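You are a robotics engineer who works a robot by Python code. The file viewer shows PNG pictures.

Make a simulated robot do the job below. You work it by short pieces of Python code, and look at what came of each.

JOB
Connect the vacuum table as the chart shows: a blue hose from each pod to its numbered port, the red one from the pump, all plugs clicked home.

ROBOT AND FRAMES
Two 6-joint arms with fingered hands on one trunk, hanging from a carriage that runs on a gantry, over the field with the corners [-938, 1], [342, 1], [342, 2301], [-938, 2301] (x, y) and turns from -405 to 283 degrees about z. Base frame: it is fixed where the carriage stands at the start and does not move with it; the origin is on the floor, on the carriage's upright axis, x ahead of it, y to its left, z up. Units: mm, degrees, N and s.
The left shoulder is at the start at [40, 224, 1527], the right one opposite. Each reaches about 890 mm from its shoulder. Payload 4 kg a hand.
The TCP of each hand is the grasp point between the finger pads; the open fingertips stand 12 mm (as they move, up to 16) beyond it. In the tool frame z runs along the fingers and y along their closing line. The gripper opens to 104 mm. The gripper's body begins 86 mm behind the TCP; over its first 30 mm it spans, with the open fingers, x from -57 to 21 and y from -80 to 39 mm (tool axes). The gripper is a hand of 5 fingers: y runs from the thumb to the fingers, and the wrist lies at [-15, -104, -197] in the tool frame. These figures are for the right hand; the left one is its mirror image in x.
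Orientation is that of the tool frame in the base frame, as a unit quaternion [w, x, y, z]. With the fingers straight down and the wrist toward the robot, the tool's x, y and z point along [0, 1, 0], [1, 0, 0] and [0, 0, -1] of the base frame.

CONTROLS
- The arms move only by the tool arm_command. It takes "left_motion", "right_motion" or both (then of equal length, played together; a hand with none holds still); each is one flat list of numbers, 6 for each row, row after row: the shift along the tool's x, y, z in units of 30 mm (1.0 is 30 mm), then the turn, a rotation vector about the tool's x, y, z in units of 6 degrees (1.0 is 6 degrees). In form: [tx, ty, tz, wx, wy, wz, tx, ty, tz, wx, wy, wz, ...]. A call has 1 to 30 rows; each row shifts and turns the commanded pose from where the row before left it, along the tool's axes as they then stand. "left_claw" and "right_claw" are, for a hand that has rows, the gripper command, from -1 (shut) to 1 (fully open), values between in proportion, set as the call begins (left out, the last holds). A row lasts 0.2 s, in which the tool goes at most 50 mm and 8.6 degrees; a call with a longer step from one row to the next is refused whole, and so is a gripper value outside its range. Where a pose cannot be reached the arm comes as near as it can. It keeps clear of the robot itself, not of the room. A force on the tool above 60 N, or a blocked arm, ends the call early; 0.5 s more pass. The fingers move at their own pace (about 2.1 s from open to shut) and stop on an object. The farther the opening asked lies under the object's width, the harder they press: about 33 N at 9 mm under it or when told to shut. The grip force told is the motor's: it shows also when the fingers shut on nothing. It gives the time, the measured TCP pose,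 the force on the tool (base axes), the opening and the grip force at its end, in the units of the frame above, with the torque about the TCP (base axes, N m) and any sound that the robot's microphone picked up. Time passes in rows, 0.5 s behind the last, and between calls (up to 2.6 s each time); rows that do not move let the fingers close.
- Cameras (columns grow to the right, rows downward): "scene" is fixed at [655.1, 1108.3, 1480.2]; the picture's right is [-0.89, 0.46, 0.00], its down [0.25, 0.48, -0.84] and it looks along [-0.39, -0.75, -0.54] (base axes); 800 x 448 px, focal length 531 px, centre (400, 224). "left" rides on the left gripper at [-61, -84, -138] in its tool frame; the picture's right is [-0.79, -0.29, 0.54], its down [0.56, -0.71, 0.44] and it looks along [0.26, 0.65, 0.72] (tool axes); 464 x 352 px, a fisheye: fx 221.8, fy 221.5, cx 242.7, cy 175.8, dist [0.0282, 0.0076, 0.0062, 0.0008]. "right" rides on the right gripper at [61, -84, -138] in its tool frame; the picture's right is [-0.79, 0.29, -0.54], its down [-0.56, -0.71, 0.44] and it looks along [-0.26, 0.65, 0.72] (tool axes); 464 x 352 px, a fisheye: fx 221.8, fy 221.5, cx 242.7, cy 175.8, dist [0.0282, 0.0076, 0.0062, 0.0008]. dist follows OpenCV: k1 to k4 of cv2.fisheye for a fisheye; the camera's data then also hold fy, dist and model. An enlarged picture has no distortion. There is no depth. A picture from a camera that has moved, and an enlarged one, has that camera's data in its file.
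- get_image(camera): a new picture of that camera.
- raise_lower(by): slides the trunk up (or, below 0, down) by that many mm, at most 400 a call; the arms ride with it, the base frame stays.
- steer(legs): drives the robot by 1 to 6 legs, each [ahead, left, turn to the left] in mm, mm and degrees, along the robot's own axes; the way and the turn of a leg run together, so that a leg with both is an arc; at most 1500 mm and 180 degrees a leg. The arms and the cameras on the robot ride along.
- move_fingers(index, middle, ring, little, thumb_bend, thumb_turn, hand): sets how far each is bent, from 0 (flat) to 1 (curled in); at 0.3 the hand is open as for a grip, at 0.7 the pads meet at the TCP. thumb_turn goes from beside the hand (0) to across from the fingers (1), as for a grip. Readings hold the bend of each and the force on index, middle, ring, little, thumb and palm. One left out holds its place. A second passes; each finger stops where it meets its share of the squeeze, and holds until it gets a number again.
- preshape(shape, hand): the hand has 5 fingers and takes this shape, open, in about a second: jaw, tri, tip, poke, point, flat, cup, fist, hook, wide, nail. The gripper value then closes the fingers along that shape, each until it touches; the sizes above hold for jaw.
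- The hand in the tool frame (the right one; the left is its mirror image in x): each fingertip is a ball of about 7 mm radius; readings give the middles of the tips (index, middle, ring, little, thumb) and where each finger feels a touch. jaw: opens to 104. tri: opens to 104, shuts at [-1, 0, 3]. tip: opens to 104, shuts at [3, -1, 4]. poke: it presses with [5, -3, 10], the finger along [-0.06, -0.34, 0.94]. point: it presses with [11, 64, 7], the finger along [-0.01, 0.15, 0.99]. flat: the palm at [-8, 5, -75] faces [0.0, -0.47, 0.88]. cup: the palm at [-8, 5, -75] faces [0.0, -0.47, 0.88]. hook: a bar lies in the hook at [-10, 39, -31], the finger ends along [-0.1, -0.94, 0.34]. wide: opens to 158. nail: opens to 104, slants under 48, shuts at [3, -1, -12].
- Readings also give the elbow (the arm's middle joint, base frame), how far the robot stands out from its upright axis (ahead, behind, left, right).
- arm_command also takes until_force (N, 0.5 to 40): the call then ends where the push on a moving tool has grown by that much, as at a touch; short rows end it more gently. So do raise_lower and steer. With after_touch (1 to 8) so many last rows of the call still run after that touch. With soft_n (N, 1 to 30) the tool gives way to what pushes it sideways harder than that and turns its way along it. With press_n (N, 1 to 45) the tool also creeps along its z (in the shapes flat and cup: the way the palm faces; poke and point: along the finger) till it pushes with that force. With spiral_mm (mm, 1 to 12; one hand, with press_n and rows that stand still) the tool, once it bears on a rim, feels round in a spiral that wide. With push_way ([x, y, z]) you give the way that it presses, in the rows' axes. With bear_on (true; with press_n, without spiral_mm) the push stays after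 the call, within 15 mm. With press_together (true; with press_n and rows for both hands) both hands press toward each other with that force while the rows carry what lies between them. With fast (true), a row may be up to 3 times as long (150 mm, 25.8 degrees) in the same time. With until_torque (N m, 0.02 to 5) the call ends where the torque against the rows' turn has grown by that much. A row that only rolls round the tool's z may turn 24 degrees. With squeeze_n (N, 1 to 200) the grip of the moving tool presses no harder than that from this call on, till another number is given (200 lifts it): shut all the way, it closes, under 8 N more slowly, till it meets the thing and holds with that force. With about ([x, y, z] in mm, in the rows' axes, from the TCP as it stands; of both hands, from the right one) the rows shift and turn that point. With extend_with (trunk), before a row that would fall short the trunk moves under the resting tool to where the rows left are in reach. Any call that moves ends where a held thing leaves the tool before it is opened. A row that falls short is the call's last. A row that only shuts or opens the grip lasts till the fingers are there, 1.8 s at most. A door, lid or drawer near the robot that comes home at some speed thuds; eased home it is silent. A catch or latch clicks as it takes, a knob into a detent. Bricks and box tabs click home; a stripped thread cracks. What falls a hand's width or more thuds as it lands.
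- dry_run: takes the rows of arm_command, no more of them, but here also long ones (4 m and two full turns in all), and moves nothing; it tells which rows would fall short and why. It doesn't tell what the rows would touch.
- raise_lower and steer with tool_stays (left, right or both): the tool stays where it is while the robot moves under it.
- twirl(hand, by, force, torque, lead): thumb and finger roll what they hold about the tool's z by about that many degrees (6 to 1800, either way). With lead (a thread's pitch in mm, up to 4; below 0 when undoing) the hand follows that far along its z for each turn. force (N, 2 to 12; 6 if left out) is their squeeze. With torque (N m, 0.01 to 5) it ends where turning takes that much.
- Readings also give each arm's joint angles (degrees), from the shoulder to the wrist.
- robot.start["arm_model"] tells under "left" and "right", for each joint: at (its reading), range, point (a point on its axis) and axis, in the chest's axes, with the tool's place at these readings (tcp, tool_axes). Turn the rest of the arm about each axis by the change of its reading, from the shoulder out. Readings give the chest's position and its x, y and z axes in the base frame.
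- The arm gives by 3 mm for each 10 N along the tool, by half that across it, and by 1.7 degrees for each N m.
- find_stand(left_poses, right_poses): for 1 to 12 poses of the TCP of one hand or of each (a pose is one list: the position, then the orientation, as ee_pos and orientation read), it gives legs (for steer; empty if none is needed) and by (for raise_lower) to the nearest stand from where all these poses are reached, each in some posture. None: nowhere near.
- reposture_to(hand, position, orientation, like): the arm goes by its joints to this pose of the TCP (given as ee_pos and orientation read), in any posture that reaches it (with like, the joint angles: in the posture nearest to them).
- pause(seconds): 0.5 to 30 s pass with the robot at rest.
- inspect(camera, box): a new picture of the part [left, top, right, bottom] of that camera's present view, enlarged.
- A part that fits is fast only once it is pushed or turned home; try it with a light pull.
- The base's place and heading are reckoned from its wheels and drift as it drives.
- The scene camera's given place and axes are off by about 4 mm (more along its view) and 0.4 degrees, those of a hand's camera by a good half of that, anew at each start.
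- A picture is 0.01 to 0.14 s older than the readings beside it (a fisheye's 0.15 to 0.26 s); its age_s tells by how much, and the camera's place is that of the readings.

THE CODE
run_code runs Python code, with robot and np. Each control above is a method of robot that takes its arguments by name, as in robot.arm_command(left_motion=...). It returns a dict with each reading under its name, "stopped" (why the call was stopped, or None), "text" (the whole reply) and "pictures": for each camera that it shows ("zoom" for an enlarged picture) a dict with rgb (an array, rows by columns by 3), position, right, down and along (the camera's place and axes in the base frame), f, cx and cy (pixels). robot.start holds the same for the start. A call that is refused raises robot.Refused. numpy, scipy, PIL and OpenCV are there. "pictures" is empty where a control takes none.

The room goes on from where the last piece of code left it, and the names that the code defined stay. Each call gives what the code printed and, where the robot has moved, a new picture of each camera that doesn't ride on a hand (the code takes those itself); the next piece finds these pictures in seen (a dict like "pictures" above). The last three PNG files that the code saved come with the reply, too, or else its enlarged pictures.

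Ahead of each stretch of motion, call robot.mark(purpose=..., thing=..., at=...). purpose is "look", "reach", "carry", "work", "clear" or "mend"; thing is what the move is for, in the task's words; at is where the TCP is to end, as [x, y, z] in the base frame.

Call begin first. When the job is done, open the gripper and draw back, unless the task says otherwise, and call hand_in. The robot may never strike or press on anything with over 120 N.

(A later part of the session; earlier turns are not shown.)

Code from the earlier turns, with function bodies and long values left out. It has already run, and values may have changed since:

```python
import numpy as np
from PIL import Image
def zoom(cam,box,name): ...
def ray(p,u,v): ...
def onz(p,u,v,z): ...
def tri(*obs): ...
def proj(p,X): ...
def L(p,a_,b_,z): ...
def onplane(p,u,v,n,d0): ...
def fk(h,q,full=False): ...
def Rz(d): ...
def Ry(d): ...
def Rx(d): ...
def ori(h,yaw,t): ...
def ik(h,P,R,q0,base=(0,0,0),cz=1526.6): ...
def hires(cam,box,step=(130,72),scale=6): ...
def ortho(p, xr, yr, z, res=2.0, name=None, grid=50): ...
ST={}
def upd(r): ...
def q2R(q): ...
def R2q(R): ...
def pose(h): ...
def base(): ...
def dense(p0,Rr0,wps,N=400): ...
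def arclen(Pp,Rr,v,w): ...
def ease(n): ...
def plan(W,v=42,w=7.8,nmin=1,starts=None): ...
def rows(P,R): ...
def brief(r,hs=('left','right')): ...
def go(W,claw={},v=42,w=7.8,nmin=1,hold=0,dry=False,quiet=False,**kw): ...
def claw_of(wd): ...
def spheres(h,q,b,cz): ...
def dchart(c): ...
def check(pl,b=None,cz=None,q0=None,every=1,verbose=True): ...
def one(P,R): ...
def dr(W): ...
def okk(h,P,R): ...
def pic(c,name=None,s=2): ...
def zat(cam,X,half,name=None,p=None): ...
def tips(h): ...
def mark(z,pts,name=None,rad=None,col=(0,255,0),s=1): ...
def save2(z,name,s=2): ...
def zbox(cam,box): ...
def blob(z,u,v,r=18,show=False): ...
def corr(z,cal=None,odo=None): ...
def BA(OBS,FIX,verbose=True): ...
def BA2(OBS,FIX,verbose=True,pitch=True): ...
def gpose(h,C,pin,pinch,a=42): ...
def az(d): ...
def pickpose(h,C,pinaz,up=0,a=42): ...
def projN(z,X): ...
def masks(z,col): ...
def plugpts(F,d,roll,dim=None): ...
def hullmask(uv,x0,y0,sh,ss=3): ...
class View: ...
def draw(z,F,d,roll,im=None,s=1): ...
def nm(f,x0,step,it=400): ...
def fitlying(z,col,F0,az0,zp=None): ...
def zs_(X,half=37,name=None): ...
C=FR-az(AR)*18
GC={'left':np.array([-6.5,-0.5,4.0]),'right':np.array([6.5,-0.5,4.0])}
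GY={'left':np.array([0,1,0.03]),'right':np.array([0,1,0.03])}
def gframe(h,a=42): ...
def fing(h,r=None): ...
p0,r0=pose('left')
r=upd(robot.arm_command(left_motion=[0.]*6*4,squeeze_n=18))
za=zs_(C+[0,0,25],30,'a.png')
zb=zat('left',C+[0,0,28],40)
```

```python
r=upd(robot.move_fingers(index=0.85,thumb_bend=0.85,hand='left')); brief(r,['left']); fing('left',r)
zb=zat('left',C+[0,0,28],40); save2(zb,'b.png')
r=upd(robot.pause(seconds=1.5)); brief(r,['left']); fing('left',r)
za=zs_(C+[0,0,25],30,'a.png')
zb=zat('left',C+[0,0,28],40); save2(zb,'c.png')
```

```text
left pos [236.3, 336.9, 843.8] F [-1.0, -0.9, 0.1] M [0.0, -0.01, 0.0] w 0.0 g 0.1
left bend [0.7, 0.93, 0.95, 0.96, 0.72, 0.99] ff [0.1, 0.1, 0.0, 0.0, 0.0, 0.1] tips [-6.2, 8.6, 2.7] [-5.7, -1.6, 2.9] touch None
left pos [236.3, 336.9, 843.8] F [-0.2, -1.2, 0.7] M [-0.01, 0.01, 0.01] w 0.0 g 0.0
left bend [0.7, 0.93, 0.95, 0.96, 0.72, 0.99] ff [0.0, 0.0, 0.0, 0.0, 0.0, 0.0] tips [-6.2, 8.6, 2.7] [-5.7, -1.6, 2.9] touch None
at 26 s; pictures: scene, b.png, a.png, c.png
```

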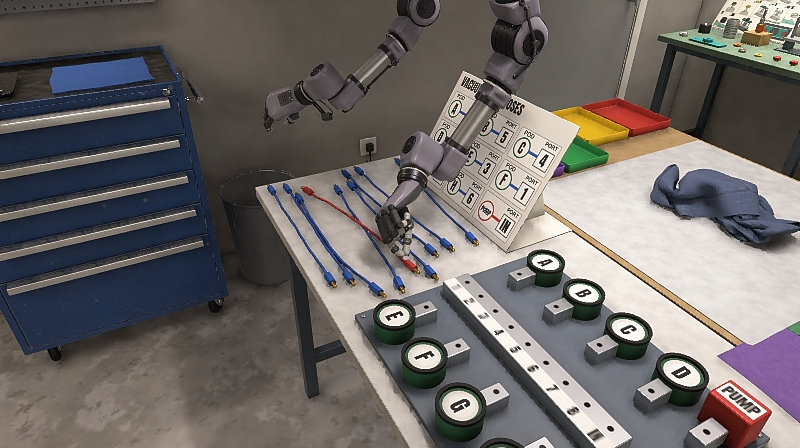

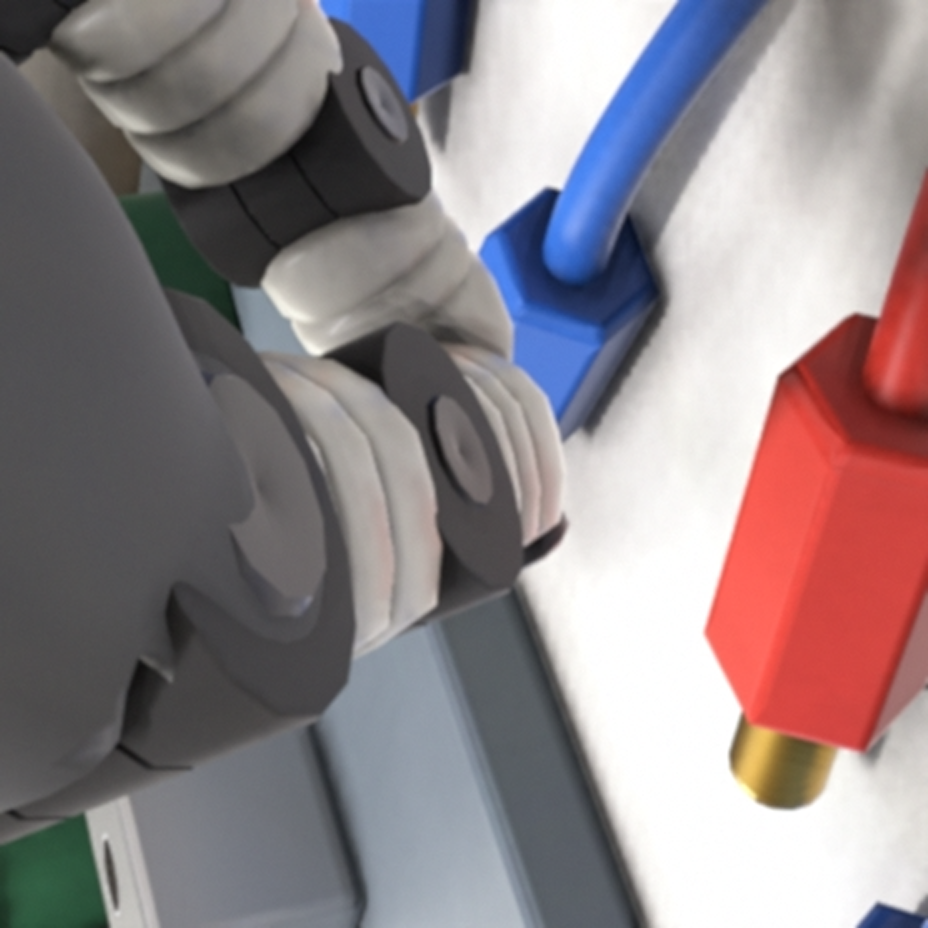

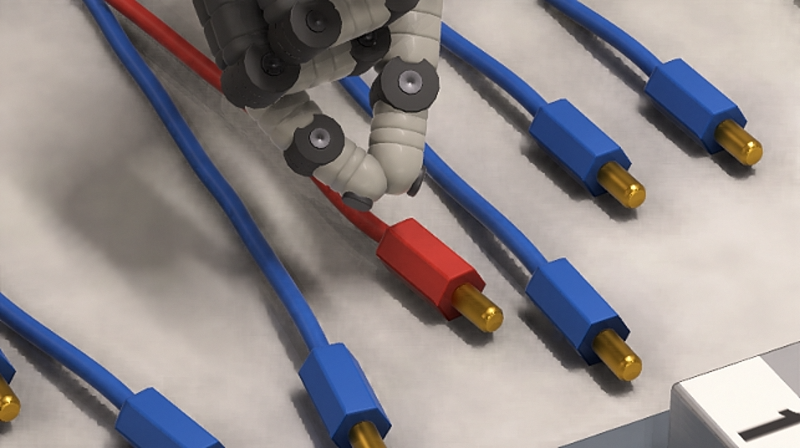

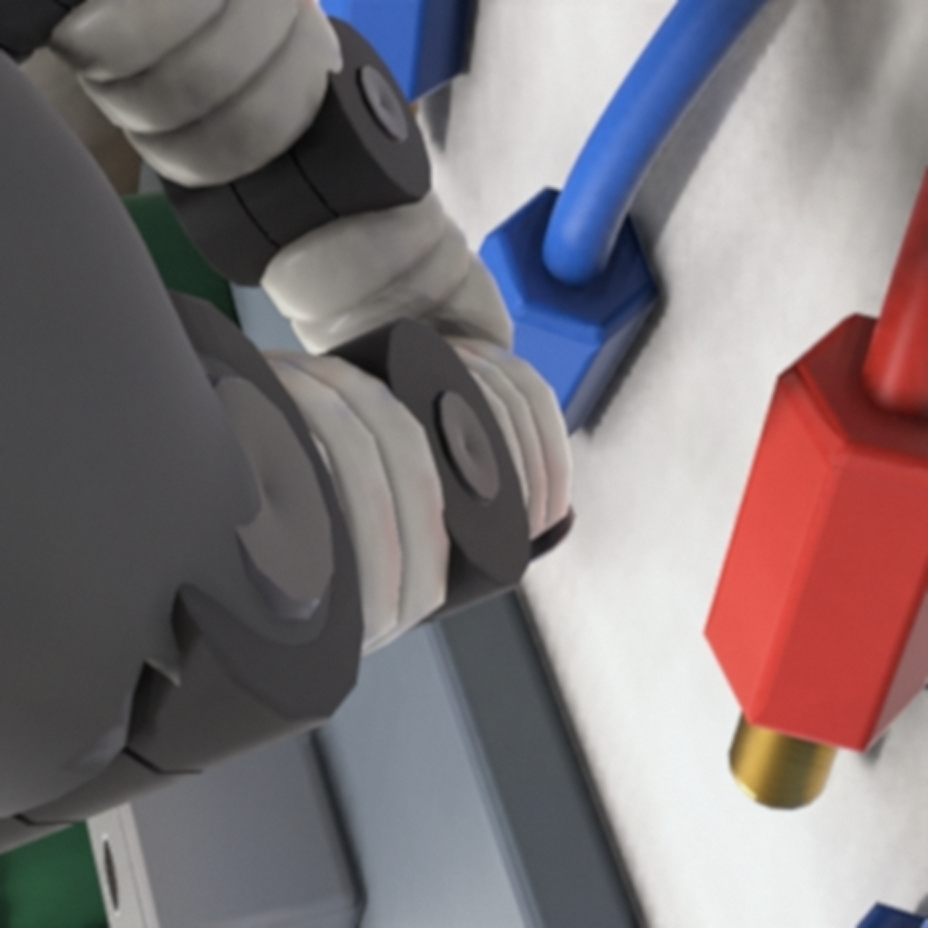

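```python
robot.mark(purpose='mend',thing='red hose, near plug',at=[240,345,815])
r=upd(robot.preshape(shape='nail',hand='left')); fing('left',r)
p0,r0=pose('left')
z=zs_([240,350,806]); FR,AR,sc=fitlying(z,'red',(237,366),100); print(FR,AR,sc)
C=FR-az(AR)*16
R1=ori('left',AR-90,-20); P1=C+[0,0,45]
W={'left':[(P1,R1)]}; check(plan(W)); print(dr(W))
r=go(W,claw={'left':claw_of(27)},v=25,w=5,hold=3,squeeze_n=6); fing('left',r); print(ST['left_fingertips'])
za=zs_(P1+[0,0,10],24); mark(za,tips('left')[[0,4]],'a.png',7)
zb=zat('left',P1+[0,0,10],45); save2(zb,'b.png')
```

```text
left bend [0.33, 0.93, 0.95, 0.96, 0.36, 0.97] ff [0.1, 0.0, 0.0, 0.1, 0.0, 0.0] tips [-9.9, 53.6, 4.9] [-0.2, -57.8, 2.3] touch None
[226.5 360.1 806.5] 98.12342864313163 453.8821942349072
left ikerr 0.0 chart (49, 'elbow', 2) qend [-33.   3.   0.  83. -55. -24.  50.] maxdq 15.0 j2min -0.0 j6 -38.0 -24.0
(4, ['every row is in reach'])
11 rows, t 29.9
left pos [227.5, 344.7, 851.4] F [-0.1, 0.6, 0.3] M [0.01, 0.0, -0.01] w 28.3 g 0.0
left bend [0.71, 0.93, 0.95, 0.96, 0.5, 1.0] ff [0.0, 0.0, 0.0, 0.0, 0.0, 0.0] tips [-8.7, 19.6, -11.2] [-1.0, -22.0, -13.5] touch None
[[-8.7, 19.6, -11.2], [10.3, -3.8, -46.8], [25.7, -7.2, -55.2], [42.4, -9.8, -61.9], [-1.0, -22.0, -13.5]]
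at 30 s; pictures: scene, a.png, b.png
```

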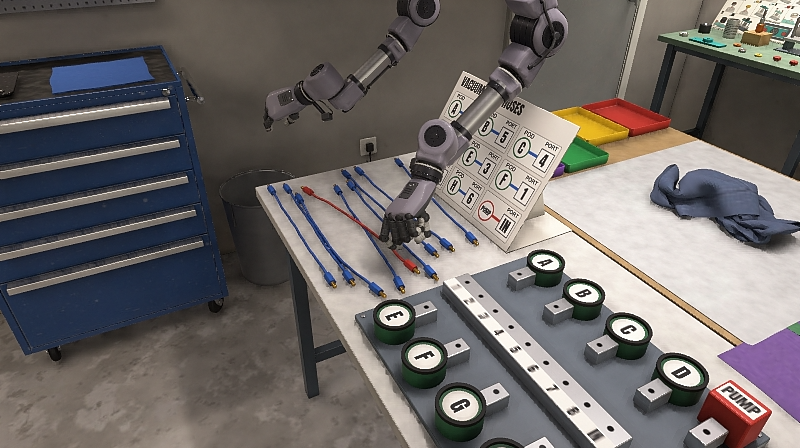

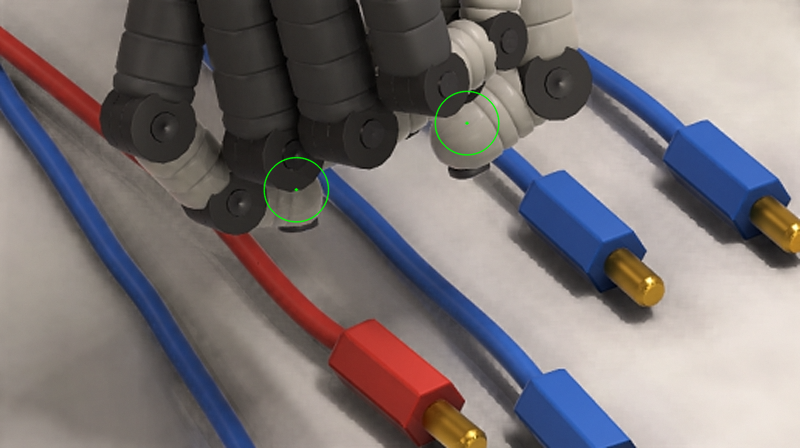

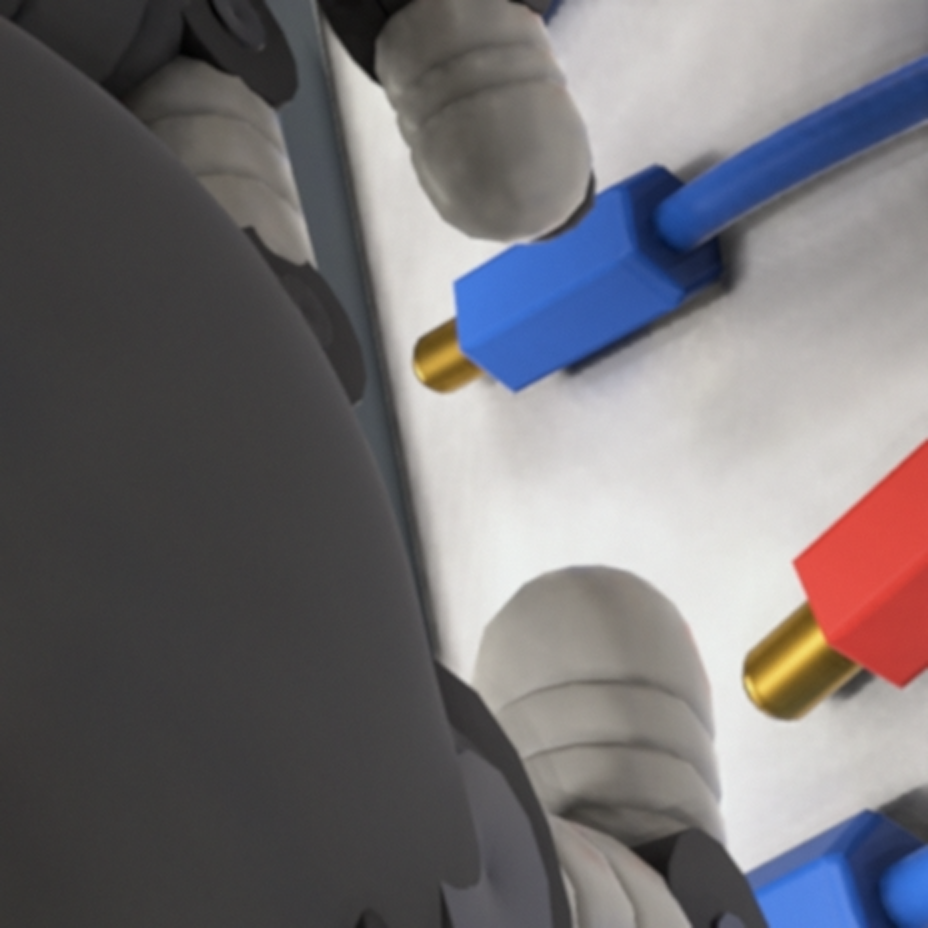

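```python
def lowest(h,P,R,b=None):
    q,e,_=ik(h,P,R,ST[h+'_joint angles'],b or base(),ST['chest position'][2]); d={}
    for c,r,t in spheres(h,q,b or base(),ST['chest position'][2]): d[t]=min(d.get(t,1e9),round(c[2]-r-799.5))
    return q.round(),round(e,1),d
C=FR-az(AR)*19
for a_ in (35,30,25,20):
    P1,R1=pickpose('left',C,AR,1.5,a=a_); print(a_,lowest('left',P1,R1)); check({'left':one(P1,R1)}); print(dr({'left':[(P1,R1)]}))
# is there a body at the hand camera's place?
pR,RR=pose('right'); cR=pR+RR@[61,-84,-138]; pL,RL=pose('left'); cL=pL+RL@[-61,-84,-138]
z=zs_(cR,45); mark(z,[cR],'a.png',20); z=zs_(cL,45); mark(z,[cL],'b.png',20)
```

```text
35 (array([ -19.,   -2.,    0.,   49., -109.,  -51.,   81.]), np.float64(0.0), {'upper': 340, 'elbow': 239, 'fore': 71, 'wrist': 57, 'cuff': 58, 'palm': 37, 'cam': 19, 'thumb': 5, 'index': 14, 'knuck': 30})
left ikerr 0.0 chart (66, 'wrist', 0) qend [ -19.   -2.    0.   49. -109.  -51.   81.] maxdq 0 j2min -2.0 j6 -51.0 -51.0
(4, ['every row is in reach'])
30 (array([ -16.,   -3.,    0.,   42., -112.,  -56.,   82.]), np.float64(0.0), {'upper': 336, 'elbow': 234, 'fore': 61, 'wrist': 47, 'cuff': 49, 'palm': 32, 'cam': 6, 'thumb': 5, 'index': 11, 'knuck': 28})
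left ikerr 0.0 chart (61, 'wrist', 0) qend [ -16.   -3.    0.   42. -112.  -56.   82.] maxdq 0 j2min -3.0 j6 -56.0 -56.0
(5, ['every row is in reach'])
25 (array([ -12.,   -4.,    0.,   35., -115.,  -63.,   83.]), np.float64(0.0), {'upper': 333, 'elbow': 230, 'fore': 51, 'wrist': 37, 'cuff': 40, 'palm': 26, 'cam': -7, 'thumb': 5, 'index': 8, 'knuck': 26})
left ikerr 0.0 chart (56, 'wrist', 0) qend [ -12.   -4.    0.   35. -115.  -63.   83.] maxdq 0 j2min -4.0 j6 -63.0 -63.0
(5, ['every row is in reach'])
20 (array([  -7.,   -4.,    0.,   23., -118.,  -69.,   86.]), np.float64(0.0), {'upper': 331, 'elbow': 227, 'fore': 41, 'wrist': 27, 'cuff': 30, 'palm': 19, 'cam': -20, 'thumb': 5, 'index': 5, 'knuck': 24})
left ikerr 0.0 chart (52, 'wrist', 0) qend [  -7.   -4.    0.   23. -118.  -69.   86.] maxdq 0 j2min -4.0 j6 -69.0 -69.0
(6, ['every row is in reach'])
at 30 s; pictures: scene, a.png, b.png
```

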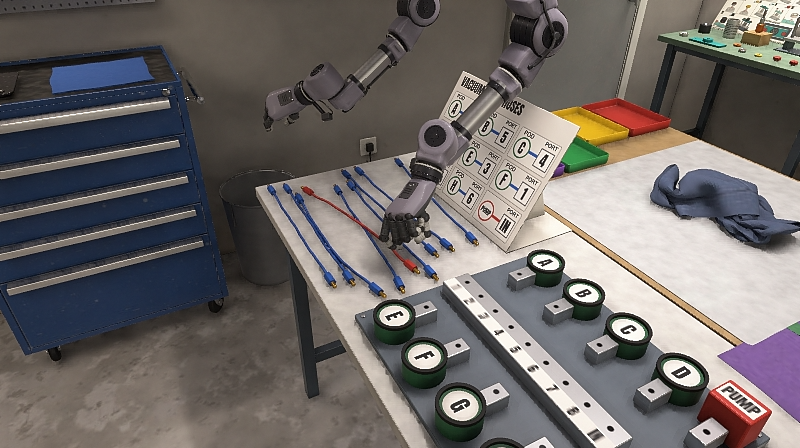

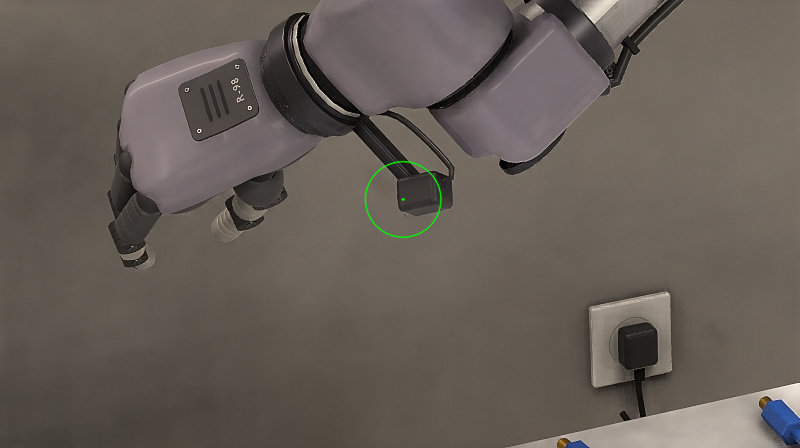

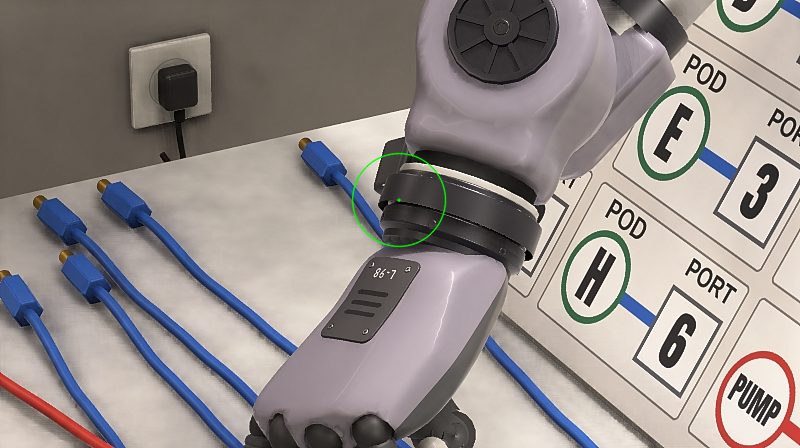

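```python
r=upd(robot.preshape(shape='tip',hand='left'))
GC['left']=np.array([-6.5,-1.5,4.0]); GY['left']=np.array([0,1,0.0])
P1,R1=pickpose('left',C,AR,14,a=30); p0,r0=pose('left')
W={'left':[(P1+[0,0,22],ori('left',AR-90,-52)),(P1,R1)]}; check(plan(W)); print(dr(W))
r=go(W,claw={'left':claw_of(25)},v=20,w=5,hold=2,squeeze_n=10); fing('left',r)
r=upd(robot.move_fingers(thumb_turn=0.975,hand='left')); fing('left',r)
P3,R3=pickpose('left',C,AR,-2,a=30)
r=go({'left':[(P3,R3)]},v=3,until_force=3.0); fing('left',r); print(tips('left')[[0,4]])
za=zs_(C,26); mark(za,tips('left')[[0,4]],'a.png',7)
zb=zat('left',C,40); save2(zb,'b.png')
```

```text
left ikerr 0.0 chart (54, 'elbow', 0) qend [ -17.   -4.    0.   48. -109.  -56.   76.] maxdq 11.0 j2min -4.0 j6 -56.0 -25.0
(5, ['every row is in reach'])
12 rows, t 33.9
left pos [232.0, 339.9, 828.0] F [0.1, -1.2, 0.2] M [-0.02, -0.01, -0.01] w 24.3 g 0.0
left bend [0.61, 0.93, 0.95, 0.96, 0.61, 1.0] ff [0.1, 0.0, 0.0, 0.0, 0.0, 0.1] tips [-6.9, 19.2, 4.2] [0.5, -20.4, 2.6] touch None
left bend [0.61, 0.93, 0.95, 0.96, 0.6, 0.99] ff [0.0, 0.0, 0.1, 0.0, 0.0, 0.0] tips [-6.9, 19.2, 4.2] [-3.7, -21.0, 3.5] touch None
8 rows, t 36.8
STOPPED: stopped in row 8 (left hand): the force on the tool changed by as much as was asked; the commanded pose now lies on the row's line, as far along as the tool got
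left pos [230.8, 342.1, 816.6] F [0.1, 0.3, 1.5] M [0.0, 0.01, 0.0] w 24.9 g 0.0
left bend [0.61, 0.93, 0.95, 0.96, 0.6, 0.99] ff [0.1, 0.0, 0.0, 0.1, 0.0, 0.0] tips [-6.9, 19.2, 4.2] [-3.7, -21.0, 3.5] touch None
[[249.8 345.  808.6]
 [209.9 340.3 811.6]]
at 37 s; pictures: scene, a.png, b.png
```

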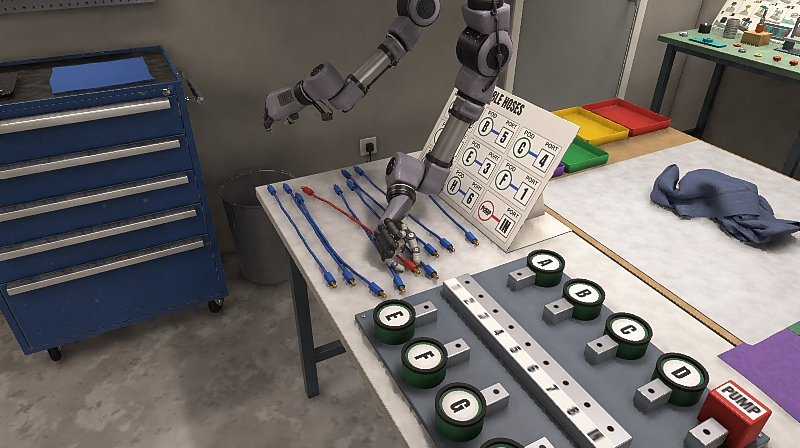

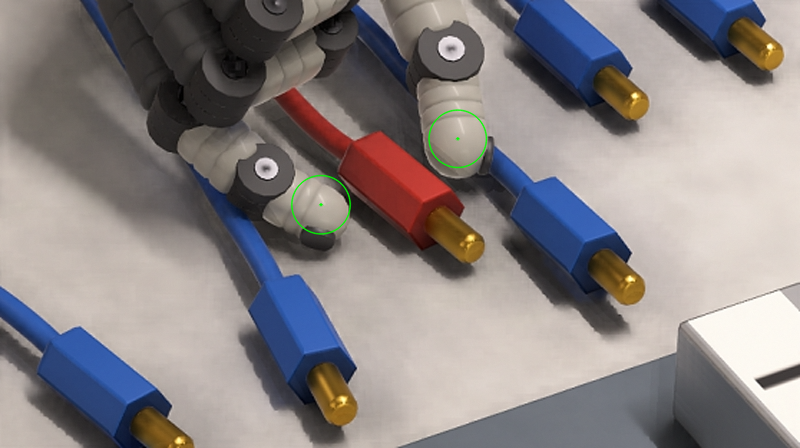

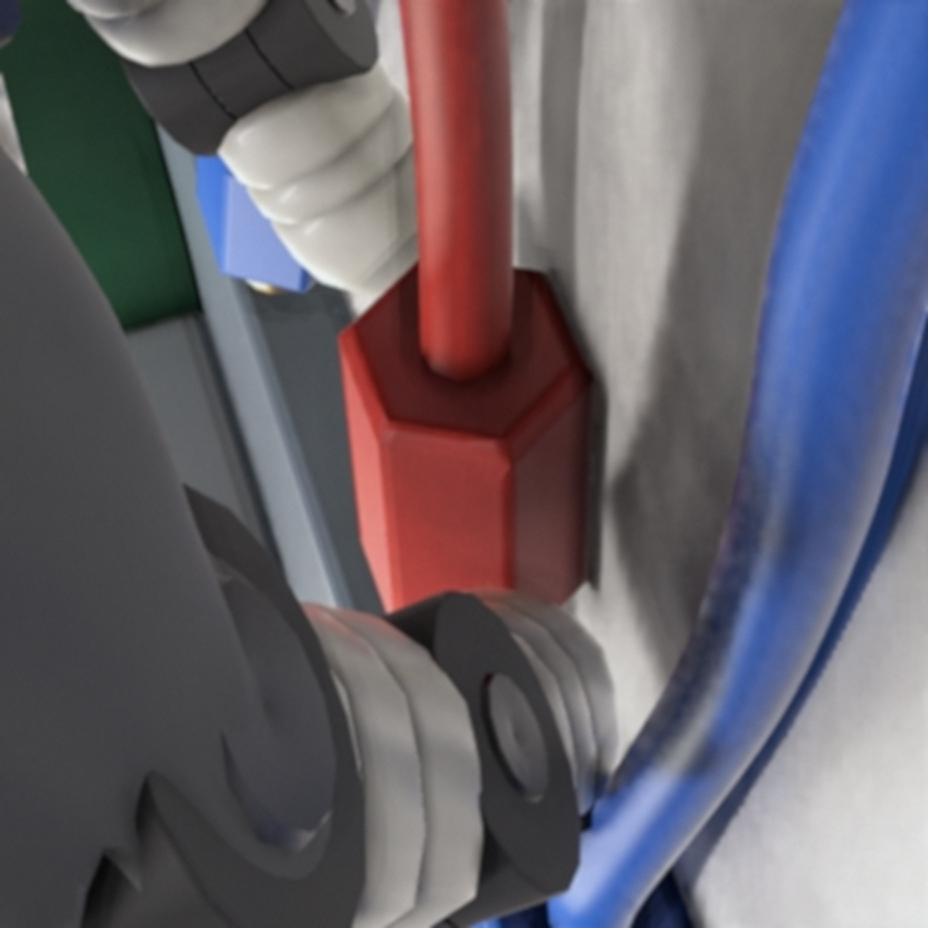

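```python
def film(h,X,n=3,dt=1.0,name='b.png',half=34):
    ims=[]
    for i in range(n):
        if i: r=upd(robot.pause(seconds=dt)); brief(r,[h]); fing(h,r)
        ims.append(zat(h,X,half)['rgb'])
    Image.fromarray(np.concatenate(ims,1)).save(name)
r=upd(robot.move_fingers(index=0.85,thumb_bend=0.85,hand='left')); brief(r,['left']); fing('left',r)
film('left',C,3,1.0)
za=zs_(C,26); mark(za,tips('left')[[0,4]],'a.png',7)
```

```text
left pos [230.1, 342.5, 816.3] F [-2.6, 0.0, 3.6] M [0.04, -0.02, -0.02] w 9.9 g 7.3
left bend [0.64, 0.93, 0.95, 0.96, 0.64, 1.0] ff [5.7, 0.0, 0.0, 0.1, 8.3, 0.0] tips [-7.0, 15.8, 3.1] [-2.6, -8.5, 0.0] touch [[-8.7, 12.4, 3.9], None, None, None, [-6.0, -4.4, 2.3]]
left pos [230.1, 342.6, 816.5] F [-2.1, 1.1, 3.8] M [0.0, 0.03, -0.03] w 9.9 g 6.5
left bend [0.64, 0.93, 0.95, 0.96, 0.65, 1.0] ff [5.9, 0.0, 0.0, 0.0, 8.3, 0.1] tips [-7.0, 15.8, 3.1] [-4.5, -8.4, -0.3] touch [[-9.2, 11.5, 3.8], None, None, None, [-7.0, -3.9, 2.2]]
left pos [230.1, 342.6, 816.5] F [-1.8, 0.7, 4.1] M [0.04, -0.01, -0.03] w 9.9 g 7.1
left bend [0.64, 0.93, 0.95, 0.96, 0.65, 1.0] ff [5.9, 0.1, 0.1, 0.0, 8.3, 0.1] tips [-7.0, 15.8, 3.1] [-4.5, -8.4, -0.3] touch [[-9.5, 12.0, 3.9], None, None, None, [-5.7, -4.1, 2.0]]
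at 40 s; pictures: scene, b.png, a.png
```

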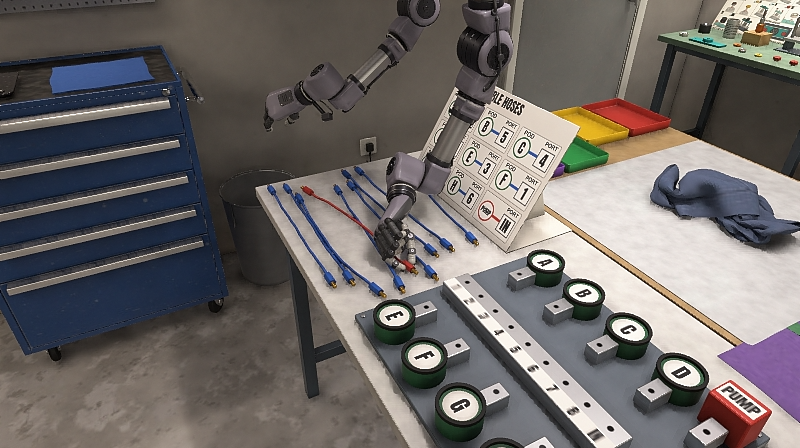

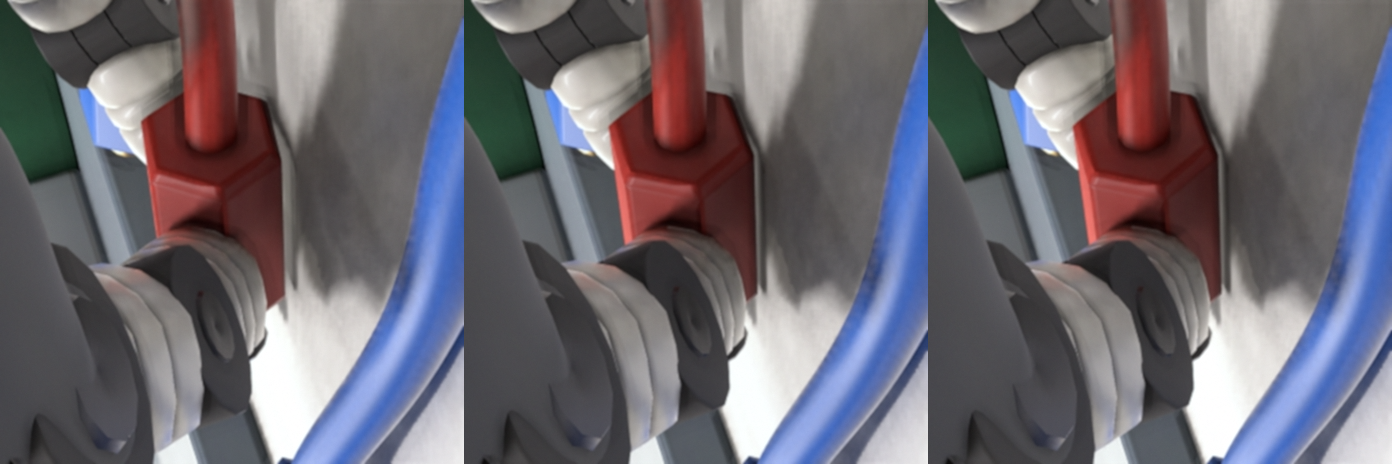

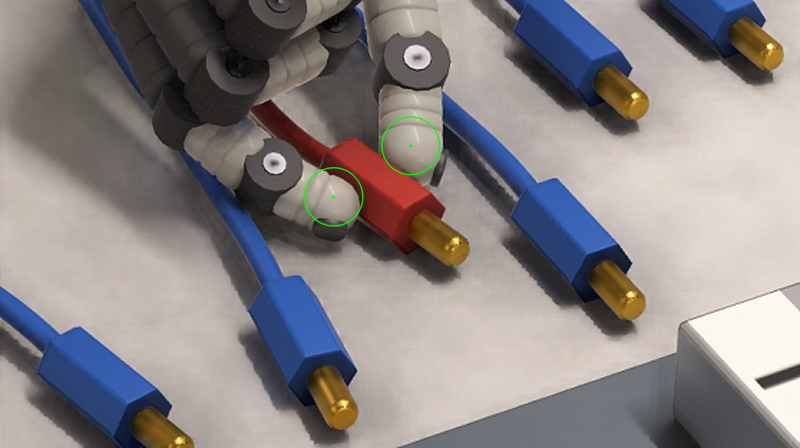

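```python
p0,r0=pose('left')
r=go({'left':[(p0+[0,0,3],r0),(p0+[0,0,32],r0)]},claw={'left':claw_of(26)},v=9,quiet=True)
r=upd(robot.preshape(shape='nail',hand='left'))
z=zs_([235,350,806]); FR,AR,sc=fitlying(z,'red',(230,361),100); print(FR,AR,sc)
C=FR-az(AR)*19
GC['left']=np.array([-4.6,-1.2,-12.3]); GY['left']=np.array([-5.5,36,1.5])
P1,R1=pickpose('left',C,AR,16,a=40); print(lowest('left',*pickpose('left',C,AR,2,a=40)))
W={'left':[(P1+[0,0,12],R1)]}; check(plan(W)); print(dr(W))
r=go(W,claw={'left':claw_of(25)},v=10,w=2,hold=5,squeeze_n=5); fing('left',r); print(tips('left')[[0,4]])
P3,R3=pickpose('left',C,AR,-1,a=40)
r=go({'left':[(P3,R3)]},v=4,until_force=3.0); fing('left',r); print(tips('left')[[0,4]])
za=zs_(C,26); mark(za,tips('left')[[0,4]],'a.png',7)
zb=zat('left',C,40); save2(zb,'b.png')
```

```text
[232.3 359.9 806.5] 97.78497284099558 460.6858173785612
(array([ -16.,   -1.,    0.,   44., -111.,  -52.,   95.]), np.float64(0.0), {'upper': 336, 'elbow': 235, 'fore': 62, 'wrist': 48, 'cuff': 47, 'palm': 30, 'cam': 9, 'thumb': -10, 'index': 11, 'knuck': 23})
left ikerr 0.0 chart (66, 'elbow', 2) qend [ -21.   -1.    0.   54. -107.  -51.   88.] maxdq 8.0 j2min -4.0 j6 -55.0 -51.0
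(2, ['every row is in reach'])
14 rows, t 46.0
left pos [234.5, 354.5, 830.2] F [-0.2, 0.9, -0.1] M [-0.02, 0.0, -0.01] w 24.5 g 0.1
left bend [0.71, 0.93, 0.95, 0.96, 0.5, 1.0] ff [0.0, 0.1, 0.0, 0.1, 0.0, 0.1] tips [-8.1, 19.5, -12.5] [-0.7, -19.6, -13.2] touch None
[[256.1 343.8 834.8]
 [216.5 340.1 835.3]]
9 rows, t 48.3
STOPPED: stopped in row 9 (left hand): the force on the tool changed by as much as was asked; the commanded pose now lies on the row's line, as far along as the tool got
left pos [233.3, 352.3, 807.6] F [-0.5, -0.1, 2.0] M [0.0, 0.03, 0.02] w 25.2 g 0.1
left bend [0.71, 0.93, 0.95, 0.96, 0.5, 1.0] ff [0.0, 0.1, 0.0, 0.1, 0.1, 0.0] tips [-8.1, 19.5, -12.5] [0.4, -20.8, -14.4] touch None
[[254.9 341.6 812.2]
 [213.9 337.4 814.2]]
at 48 s; pictures: scene, a.png, b.png
```

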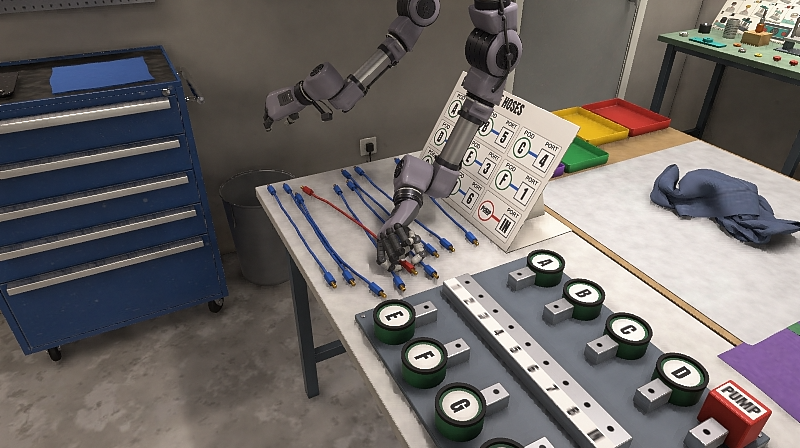

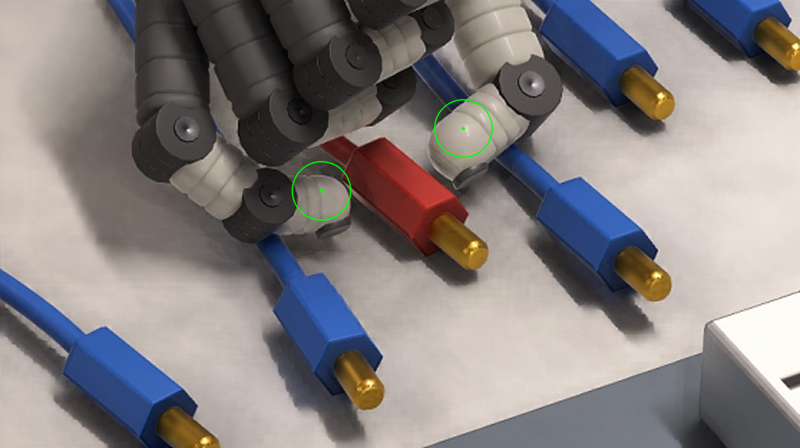

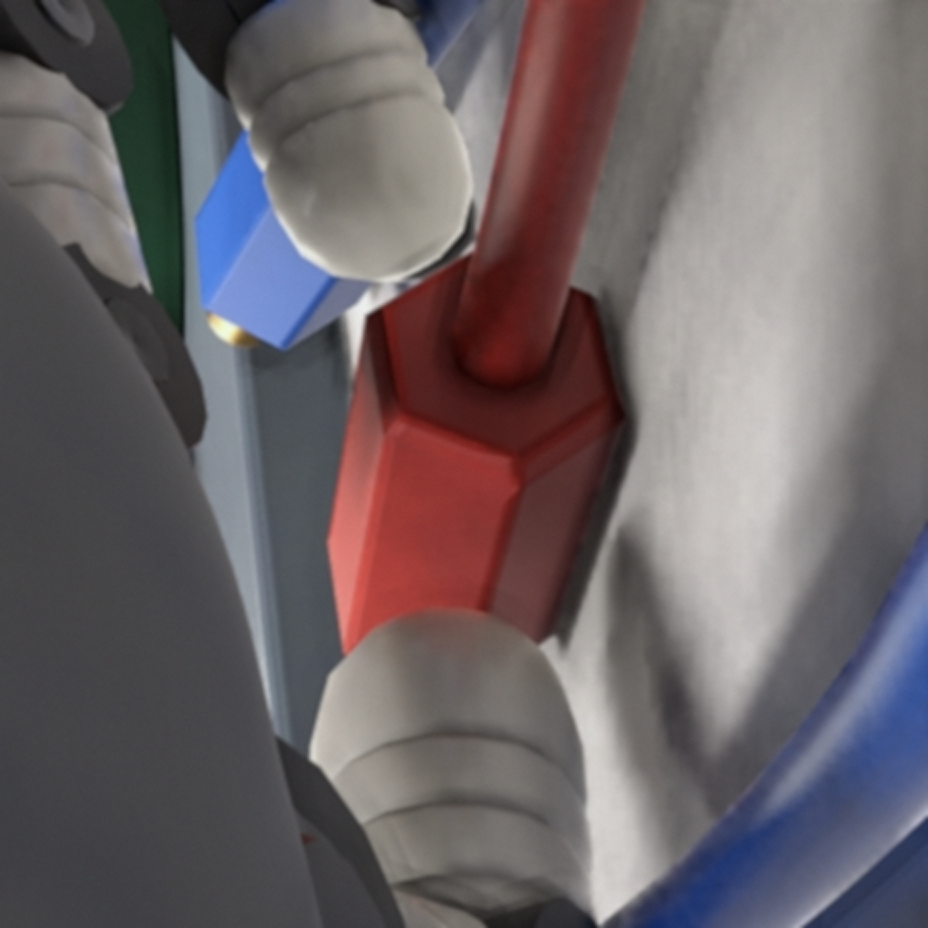

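```python
def hexq(c,th,p,R=8.1):
    an=th+np.radians(np.arange(7)*60); V=c+R*np.c_[np.cos(an),np.sin(an)]
    A=V[:-1];E=V[1:]-A; t=np.clip(((p-A)*E).sum(1)/(E*E).sum(1),0,1); Q=A+E*t[:,None]
    d=np.linalg.norm(p-Q,axis=1); i=d.argmin(); return Q[i],d[i],t[i],V[:-1]
def sim(v0,u0,F=5,sched=None,T=6,re=4.3,kt=1.5,ki=5,vc=2.6,dt=0.004,mut=0.6):
    # x=[py,pz,th, iy,iz, ty,tz]; index at +y, thumb at -y, z up
    x=np.array([0,7.015,0, 8.1+re,7+v0,-8.1-re,7+u0]); out=[]
    x[3]=8.1+np.sqrt(max(re**2-v0**2,0)) if v0<re/2 else 8.1+(re-v0*.5)/.866
    x[5]=-(8.1+np.sqrt(max(re**2-u0**2,0)) if u0<re/2 else 8.1+(re-u0*.5)/.866)
    y0=(x[3]+x[5])/2
    for k in range(int(T/dt)):
        t=k*dt; dy,dzi,dzt,Fs=sched(t); Fs=F if Fs is None else Fs; Fs*=min(1,t/.3+.05)
        D=np.eye(7)*0.004; D[2,2]=.2; f=np.zeros(7); ym=(x[3]+x[5])/2-y0-dy
        f[3]=-Fs-1.0*ym; f[5]=Fs-1.0*ym; f[4]=ki*(7+v0+dzi-x[4]); f[6]=kt*(7+u0+dzt-x[6]); f[1]=-.1
        D[4,4]+=ki*dt; D[6,6]+=kt*dt; c=x[:2]; info=[]
        for j in (3,5):
            Q,d,tt,V=hexq(c,x[2],x[j:j+2]); n=(x[j:j+2]-Q)/d; tg=np.array([-n[1],n[0]]); rr=Q+n*0.0-c; info.append(tt)
            if d<re:
                N=40*(re-d)
                for w,isn in((n,1),(tg,0)):
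                    J=np.zeros(7); J[j:j+2]=w; J[:2]=-w; J[2]=-(rr[0]*w[1]-rr[1]*w[0])
                    if isn: f+=J*N; D+=np.outer(J,J)*40*dt*2
                    else: D+=np.outer(J,J)*N/vc
            elif d>re+3: return 'OUT at %.1f'%t
        for P in V:
            if P[1]<0:
                rr=P-c; N=-60*P[1]; J=np.array([0,1,rr[0],0,0,0,0]); f+=J*N; D+=np.outer(J,J)*60*dt*2
                J=np.array([1,0,-rr[1],0,0,0,0]); vs=abs(J@vel) if k else 0; D+=np.outer(J,J)*mut*N/max(vs,.3)
        if x[4]<7+v0-0.0: f[4]+=40*(7+v0-x[4]); D[4,4]+=80*dt
        if x[6]<8.0: f[6]+=40*(8-x[6]); D[6,6]+=80*dt
        vel=np.linalg.solve(D,f); x=x+vel*dt
        if (k+1)%int(1/dt)==0:
            e=x[5:7]-x[3:5]; e/=np.linalg.norm(e); dl=(x[3:5]-x[:2])@np.array([e[1],-e[0]])
            out.append('%d/%.1f'%(np.degrees(x[2]),dl))
    return ' '.join(out)
cl=lambda a:float(np.clip(a,0,1))
lift=lambda t0:(lambda t:(0,20*cl(t-t0),20*cl(t-t0),None))
for v0 in (0.3,1.0,1.7):
    for u0 in (1.2,2.5,4.5):
        print(v0,u0,'lift',sim(v0,u0,5,lift(1),T=7))
print('level')
for v0 in (0.3,1.0,1.7):
    for u0,dn in ((4,5),(4,7)):
        print(v0,u0,dn,sim(v0,u0,5,lambda t:(0,20*cl(t-3),20*cl(t-3)-dn*cl(t-1),None),T=7))
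print('drag')
for v0 in (0.3,1.0,1.7):
    for u0 in (2,4):
        print(v0,u0,sim(v0,u0,5,lambda t:(-8*cl(t-1),20*cl(t-3),20*cl(t-3),None),T=7))
```

```text
0.3 1.2 lift 0/1.1 6/1.9 7/2.7 3/3.7 0/5.0 -1/6.3 -3/7.7
0.3 2.5 lift 0/1.9 2/2.8 -1/3.9 -5/5.2 -7/6.6 -9/7.9 -12/9.2
0.3 4.5 lift OUT at 6.3
1.0 1.2 lift 0/1.6 1/2.7 0/4.1 0/5.4 0/6.7 0/8.1 0/9.4
1.0 2.5 lift 0/2.3 -1/3.6 -3/4.9 -5/6.2 -6/7.6 -7/8.9 -43/10.4
1.0 4.5 lift OUT at 6.1
1.7 1.2 lift 0/2.0 1/3.3 1/4.7 2/6.0 2/7.3 2/8.7 6/10.2
1.7 2.5 lift 0/2.8 0/4.1 -2/5.4 -2/6.8 -3/8.1 -5/9.5 -58/11.3
1.7 4.5 lift OUT at 6.0
level
0.3 4 5 0/2.8 0/2.5 1/1.8 24/2.0 28/2.1 31/2.1 32/2.1
0.3 4 7 0/2.8 2/2.3 7/1.0 35/1.0 37/1.0 38/1.1 39/1.1
1.0 4 5 -1/3.2 0/2.9 0/2.3 16/3.2 13/4.3 11/5.7 10/7.0
1.0 4 7 -1/3.2 1/2.7 1/1.9 27/2.4 29/2.9 29/3.5 24/4.5
1.7 4 5 -2/3.5 0/3.3 0/2.8 13/4.1 12/5.4 12/6.7 13/8.1
1.7 4 7 -2/3.5 0/3.2 0/2.4 21/3.5 20/4.8 21/6.2 23/7.5
drag
0.3 2 0/1.6 3/1.7 5/1.5 16/1.6 19/1.6 21/1.7 23/1.7
0.3 4 0/2.8 0/3.0 0/3.1 -3/4.1 -9/5.4 -14/6.7 -17/8.0
1.0 2 0/2.1 0/2.3 0/2.4 0/3.7 -1/5.0 -3/6.3 -4/7.7
1.0 4 -1/3.2 0/3.4 0/3.6 -5/4.8 -9/6.1 -12/7.5 -15/8.8
1.7 2 0/2.5 0/2.8 0/2.9 0/4.2 0/5.5 0/6.9 -1/8.2
1.7 4 -2/3.5 0/3.8 0/3.9 -5/5.2 -8/6.6 -10/7.9 -13/9.2
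at 48 s; pictures: none, as the robot has not moved
```

```python
for up in (5.4,8,10):
  for v0,u0 in ((0.3,1),(1,1),(1,2),(1.7,1),(1.7,2),(2.3,1),(2.3,2.3)):
    print(up,v0,u0,sim(v0,u0,5,lambda t:(0,20*cl(t-7),20*cl(t-7)+up*cl((t-1)*2)-up*cl(t-5),None),T=10))
```

```text
5.4 0.3 1 0/0.9 -25/1.7 -27/2.5 -29/3.1 -27/3.5 -11/3.2 -6/2.7 3/3.9 0/5.2 -1/6.5
5.4 1 1 0/1.4 -25/2.2 -26/3.0 -25/3.6 -23/4.0 -7/3.7 -3/3.2 5/4.5 2/5.9 1/7.2
5.4 1 2 0/2.1 -22/3.3 -24/4.4 -24/4.8 -23/5.1 -12/4.8 -9/4.4 2/5.8 -1/7.2 -3/8.5
5.4 1.7 1 0/1.8 -24/2.7 -24/3.5 -22/4.1 -20/4.4 -4/4.1 -1/3.7 8/5.1 5/6.4 4/7.7
5.4 1.7 2 0/2.5 -21/3.8 -22/4.7 -22/5.1 -21/5.4 -9/5.1 -7/4.6 5/6.1 1/7.4 0/8.8
5.4 2.3 1 0/2.2 -23/3.0 -21/4.0 -18/4.5 -17/4.8 -1/4.5 0/4.0 10/5.5 8/6.8 7/8.1
5.4 2.3 2.3 0/3.0 -21/4.2 -22/5.2 -21/5.6 -21/5.9 -10/5.6 -8/5.1 6/6.6 2/8.0 3/9.3
8 0.3 1 0/0.9 -42/1.4 -49/1.5 -53/1.5 -55/1.6 -29/1.3 -29/0.4 -28/0.4 -30/0.4 -30/0.5
8 1 1 0/1.4 -41/1.9 -47/2.1 -51/2.1 -52/2.2 -29/1.8 -29/0.8 -26/0.8 -27/0.9 -28/0.9
8 1 2 OUT at 8.8
8 1.7 1 0/1.8 -40/2.4 -43/2.8 -46/3.0 -49/3.0 -27/2.6 -28/1.4 -23/1.5 -25/1.5 -26/1.5
8 1.7 2 OUT at 8.6
8 2.3 1 0/2.2 -37/2.9 -38/3.4 -36/4.1 -33/5.2 -19/5.0 -14/4.5 9/5.9 7/7.3 7/8.6
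8 2.3 2.3 OUT at 7.9
10 0.3 1 0/0.9 -57/1.2 -61/1.3 -63/1.3 -64/1.3 -25/1.1 -26/0.3 -27/0.3 -29/0.3 -30/0.4
10 1 1 0/1.4 -55/1.8 -58/1.8 -60/1.8 -61/1.8 -24/1.6 -25/0.7 -25/0.7 -27/0.7 -28/0.7
10 1 2 OUT at 8.9
10 1.7 1 0/1.8 -53/2.3 -56/2.3 -58/2.3 -59/2.3 -22/2.1 -23/1.1 -22/1.1 -25/1.2 -26/1.2
10 1.7 2 OUT at 8.8
10 2.3 1 0/2.2 -51/2.7 -54/2.7 -55/2.7 -56/2.7 -20/2.5 -21/1.5 -20/1.6 -22/1.6 -24/1.6
10 2.3 2.3 OUT at 4.8
at 48 s; pictures: none, as the robot has not moved
```

```python
def down(h): return [float(x) for x in pose(h)[1].T@np.array([0,0,-1.])]
r=upd(robot.arm_command(left_motion=[0.]*6*3,press_n=3,push_way=down('left'))); brief(r,['left']); fing('left',r); print(tips('left')[[0,4]])
zb0=zat('left',C,34)
r=upd(robot.arm_command(left_motion=[0.]*6*1,left_claw=-1,squeeze_n=5,press_n=3,push_way=down('left'))); brief(r,['left']); fing('left',r); print(tips('left')[[0,4]])
zb=zat('left',C,34); Image.fromarray(np.concatenate([zb0['rgb'],zb['rgb']],1)).save('b.png')
za=zs_(C,26); mark(za,tips('left')[[0,4]],'a.png',7)
```

```text
left pos [233.3, 352.4, 807.1] F [-0.2, -1.0, 3.2] M [-0.02, 0.03, -0.03] w 25.3 g 0.0
left bend [0.71, 0.93, 0.95, 0.96, 0.5, 1.0] ff [0.1, 0.0, 0.1, 0.0, 0.0, 0.1] tips [-8.1, 19.5, -12.5] [0.4, -20.8, -14.4] touch None
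[[254.9 341.7 811.7]
 [213.9 337.5 813.7]]
left pos [234.9, 352.4, 807.0] F [0.8, 0.3, 3.2] M [-0.01, -0.02, 0.03] w 9.6 g 4.9
left bend [0.74, 0.96, 0.98, 0.99, 0.5, 1.0] ff [6.0, 0.1, 0.0, 0.0, 5.2, 0.0] tips [-7.2, 10.0, -11.3] [0.6, -15.2, -13.0] touch [[-7.0, 6.2, -6.5], None, None, None, [-0.3, -10.4, -5.9]]
[[247.  341.3 810.2]
 [220.8 339.8 813.6]]
at 51 s; pictures: scene, b.png, a.png
```

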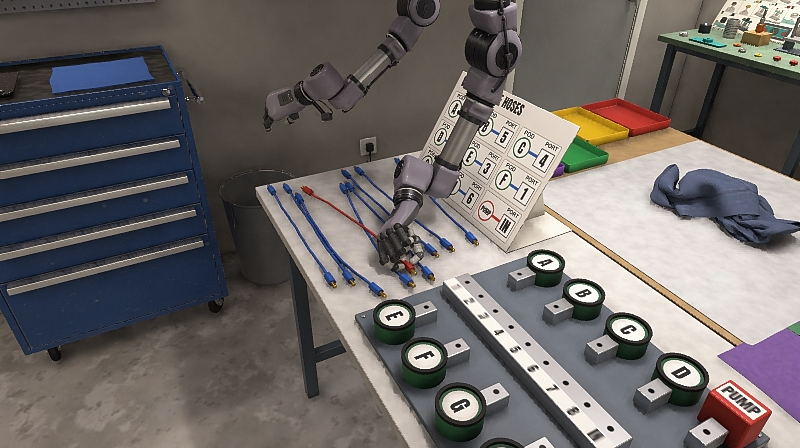

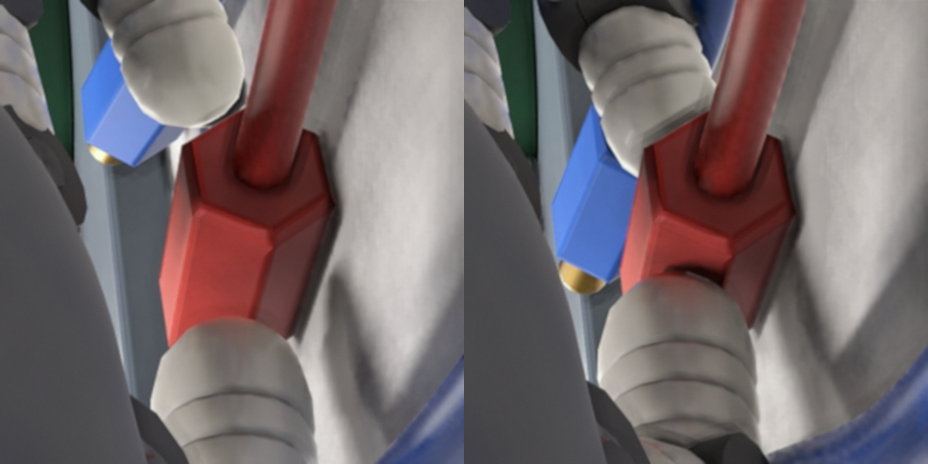

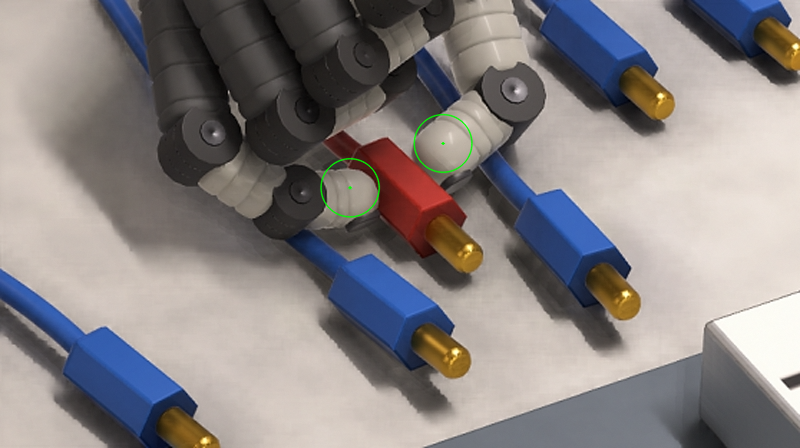

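```python
p0,r0=pose('left')
r=go({'left':[(p0+[0,0,20],r0)]},v=8); fing('left',r)
film('left',C+[0,0,20],3,1.0)
za=zs_(C+[0,0,20],26,'a.png')
```

```text
4 rows, t 52.0
left pos [233.5, 354.8, 826.0] F [-0.3, -0.1, 0.1] M [-0.01, 0.03, 0.01] w 9.0 g 3.0
left bend [0.74, 0.97, 0.99, 1.0, 0.5, 1.0] ff [3.7, 0.0, 0.0, 0.0, 3.9, 0.0] tips [-7.2, 10.0, -11.3] [0.6, -15.2, -13.0] touch [[-6.3, 5.3, -5.2], None, None, None, [-0.9, -10.8, -6.2]]
left pos [233.9, 354.8, 826.0] F [-0.6, -0.5, 0.5] M [-0.04, -0.02, 0.03] w 9.0 g 3.2
left bend [0.74, 0.97, 0.99, 1.0, 0.5, 1.0] ff [3.8, 0.1, 0.1, 0.0, 4.0, 0.0] tips [-7.2, 10.0, -11.3] [0.6, -15.2, -13.0] touch [[-6.0, 4.1, -6.1], None, None, None, [-1.0, -11.0, -6.2]]
left pos [233.8, 354.8, 826.0] F [-0.3, 0.0, 0.7] M [0.0, 0.01, -0.02] w 9.0 g 3.2
left bend [0.74, 0.97, 0.99, 1.0, 0.5, 1.0] ff [3.8, 0.1, 0.0, 0.0, 3.9, 0.0] tips [-7.2, 10.0, -11.3] [0.6, -15.2, -13.0] touch [[-6.2, 5.3, -6.1], None, None, None, [-1.8, -11.2, -6.1]]
at 54 s; pictures: scene, b.png, a.png
```

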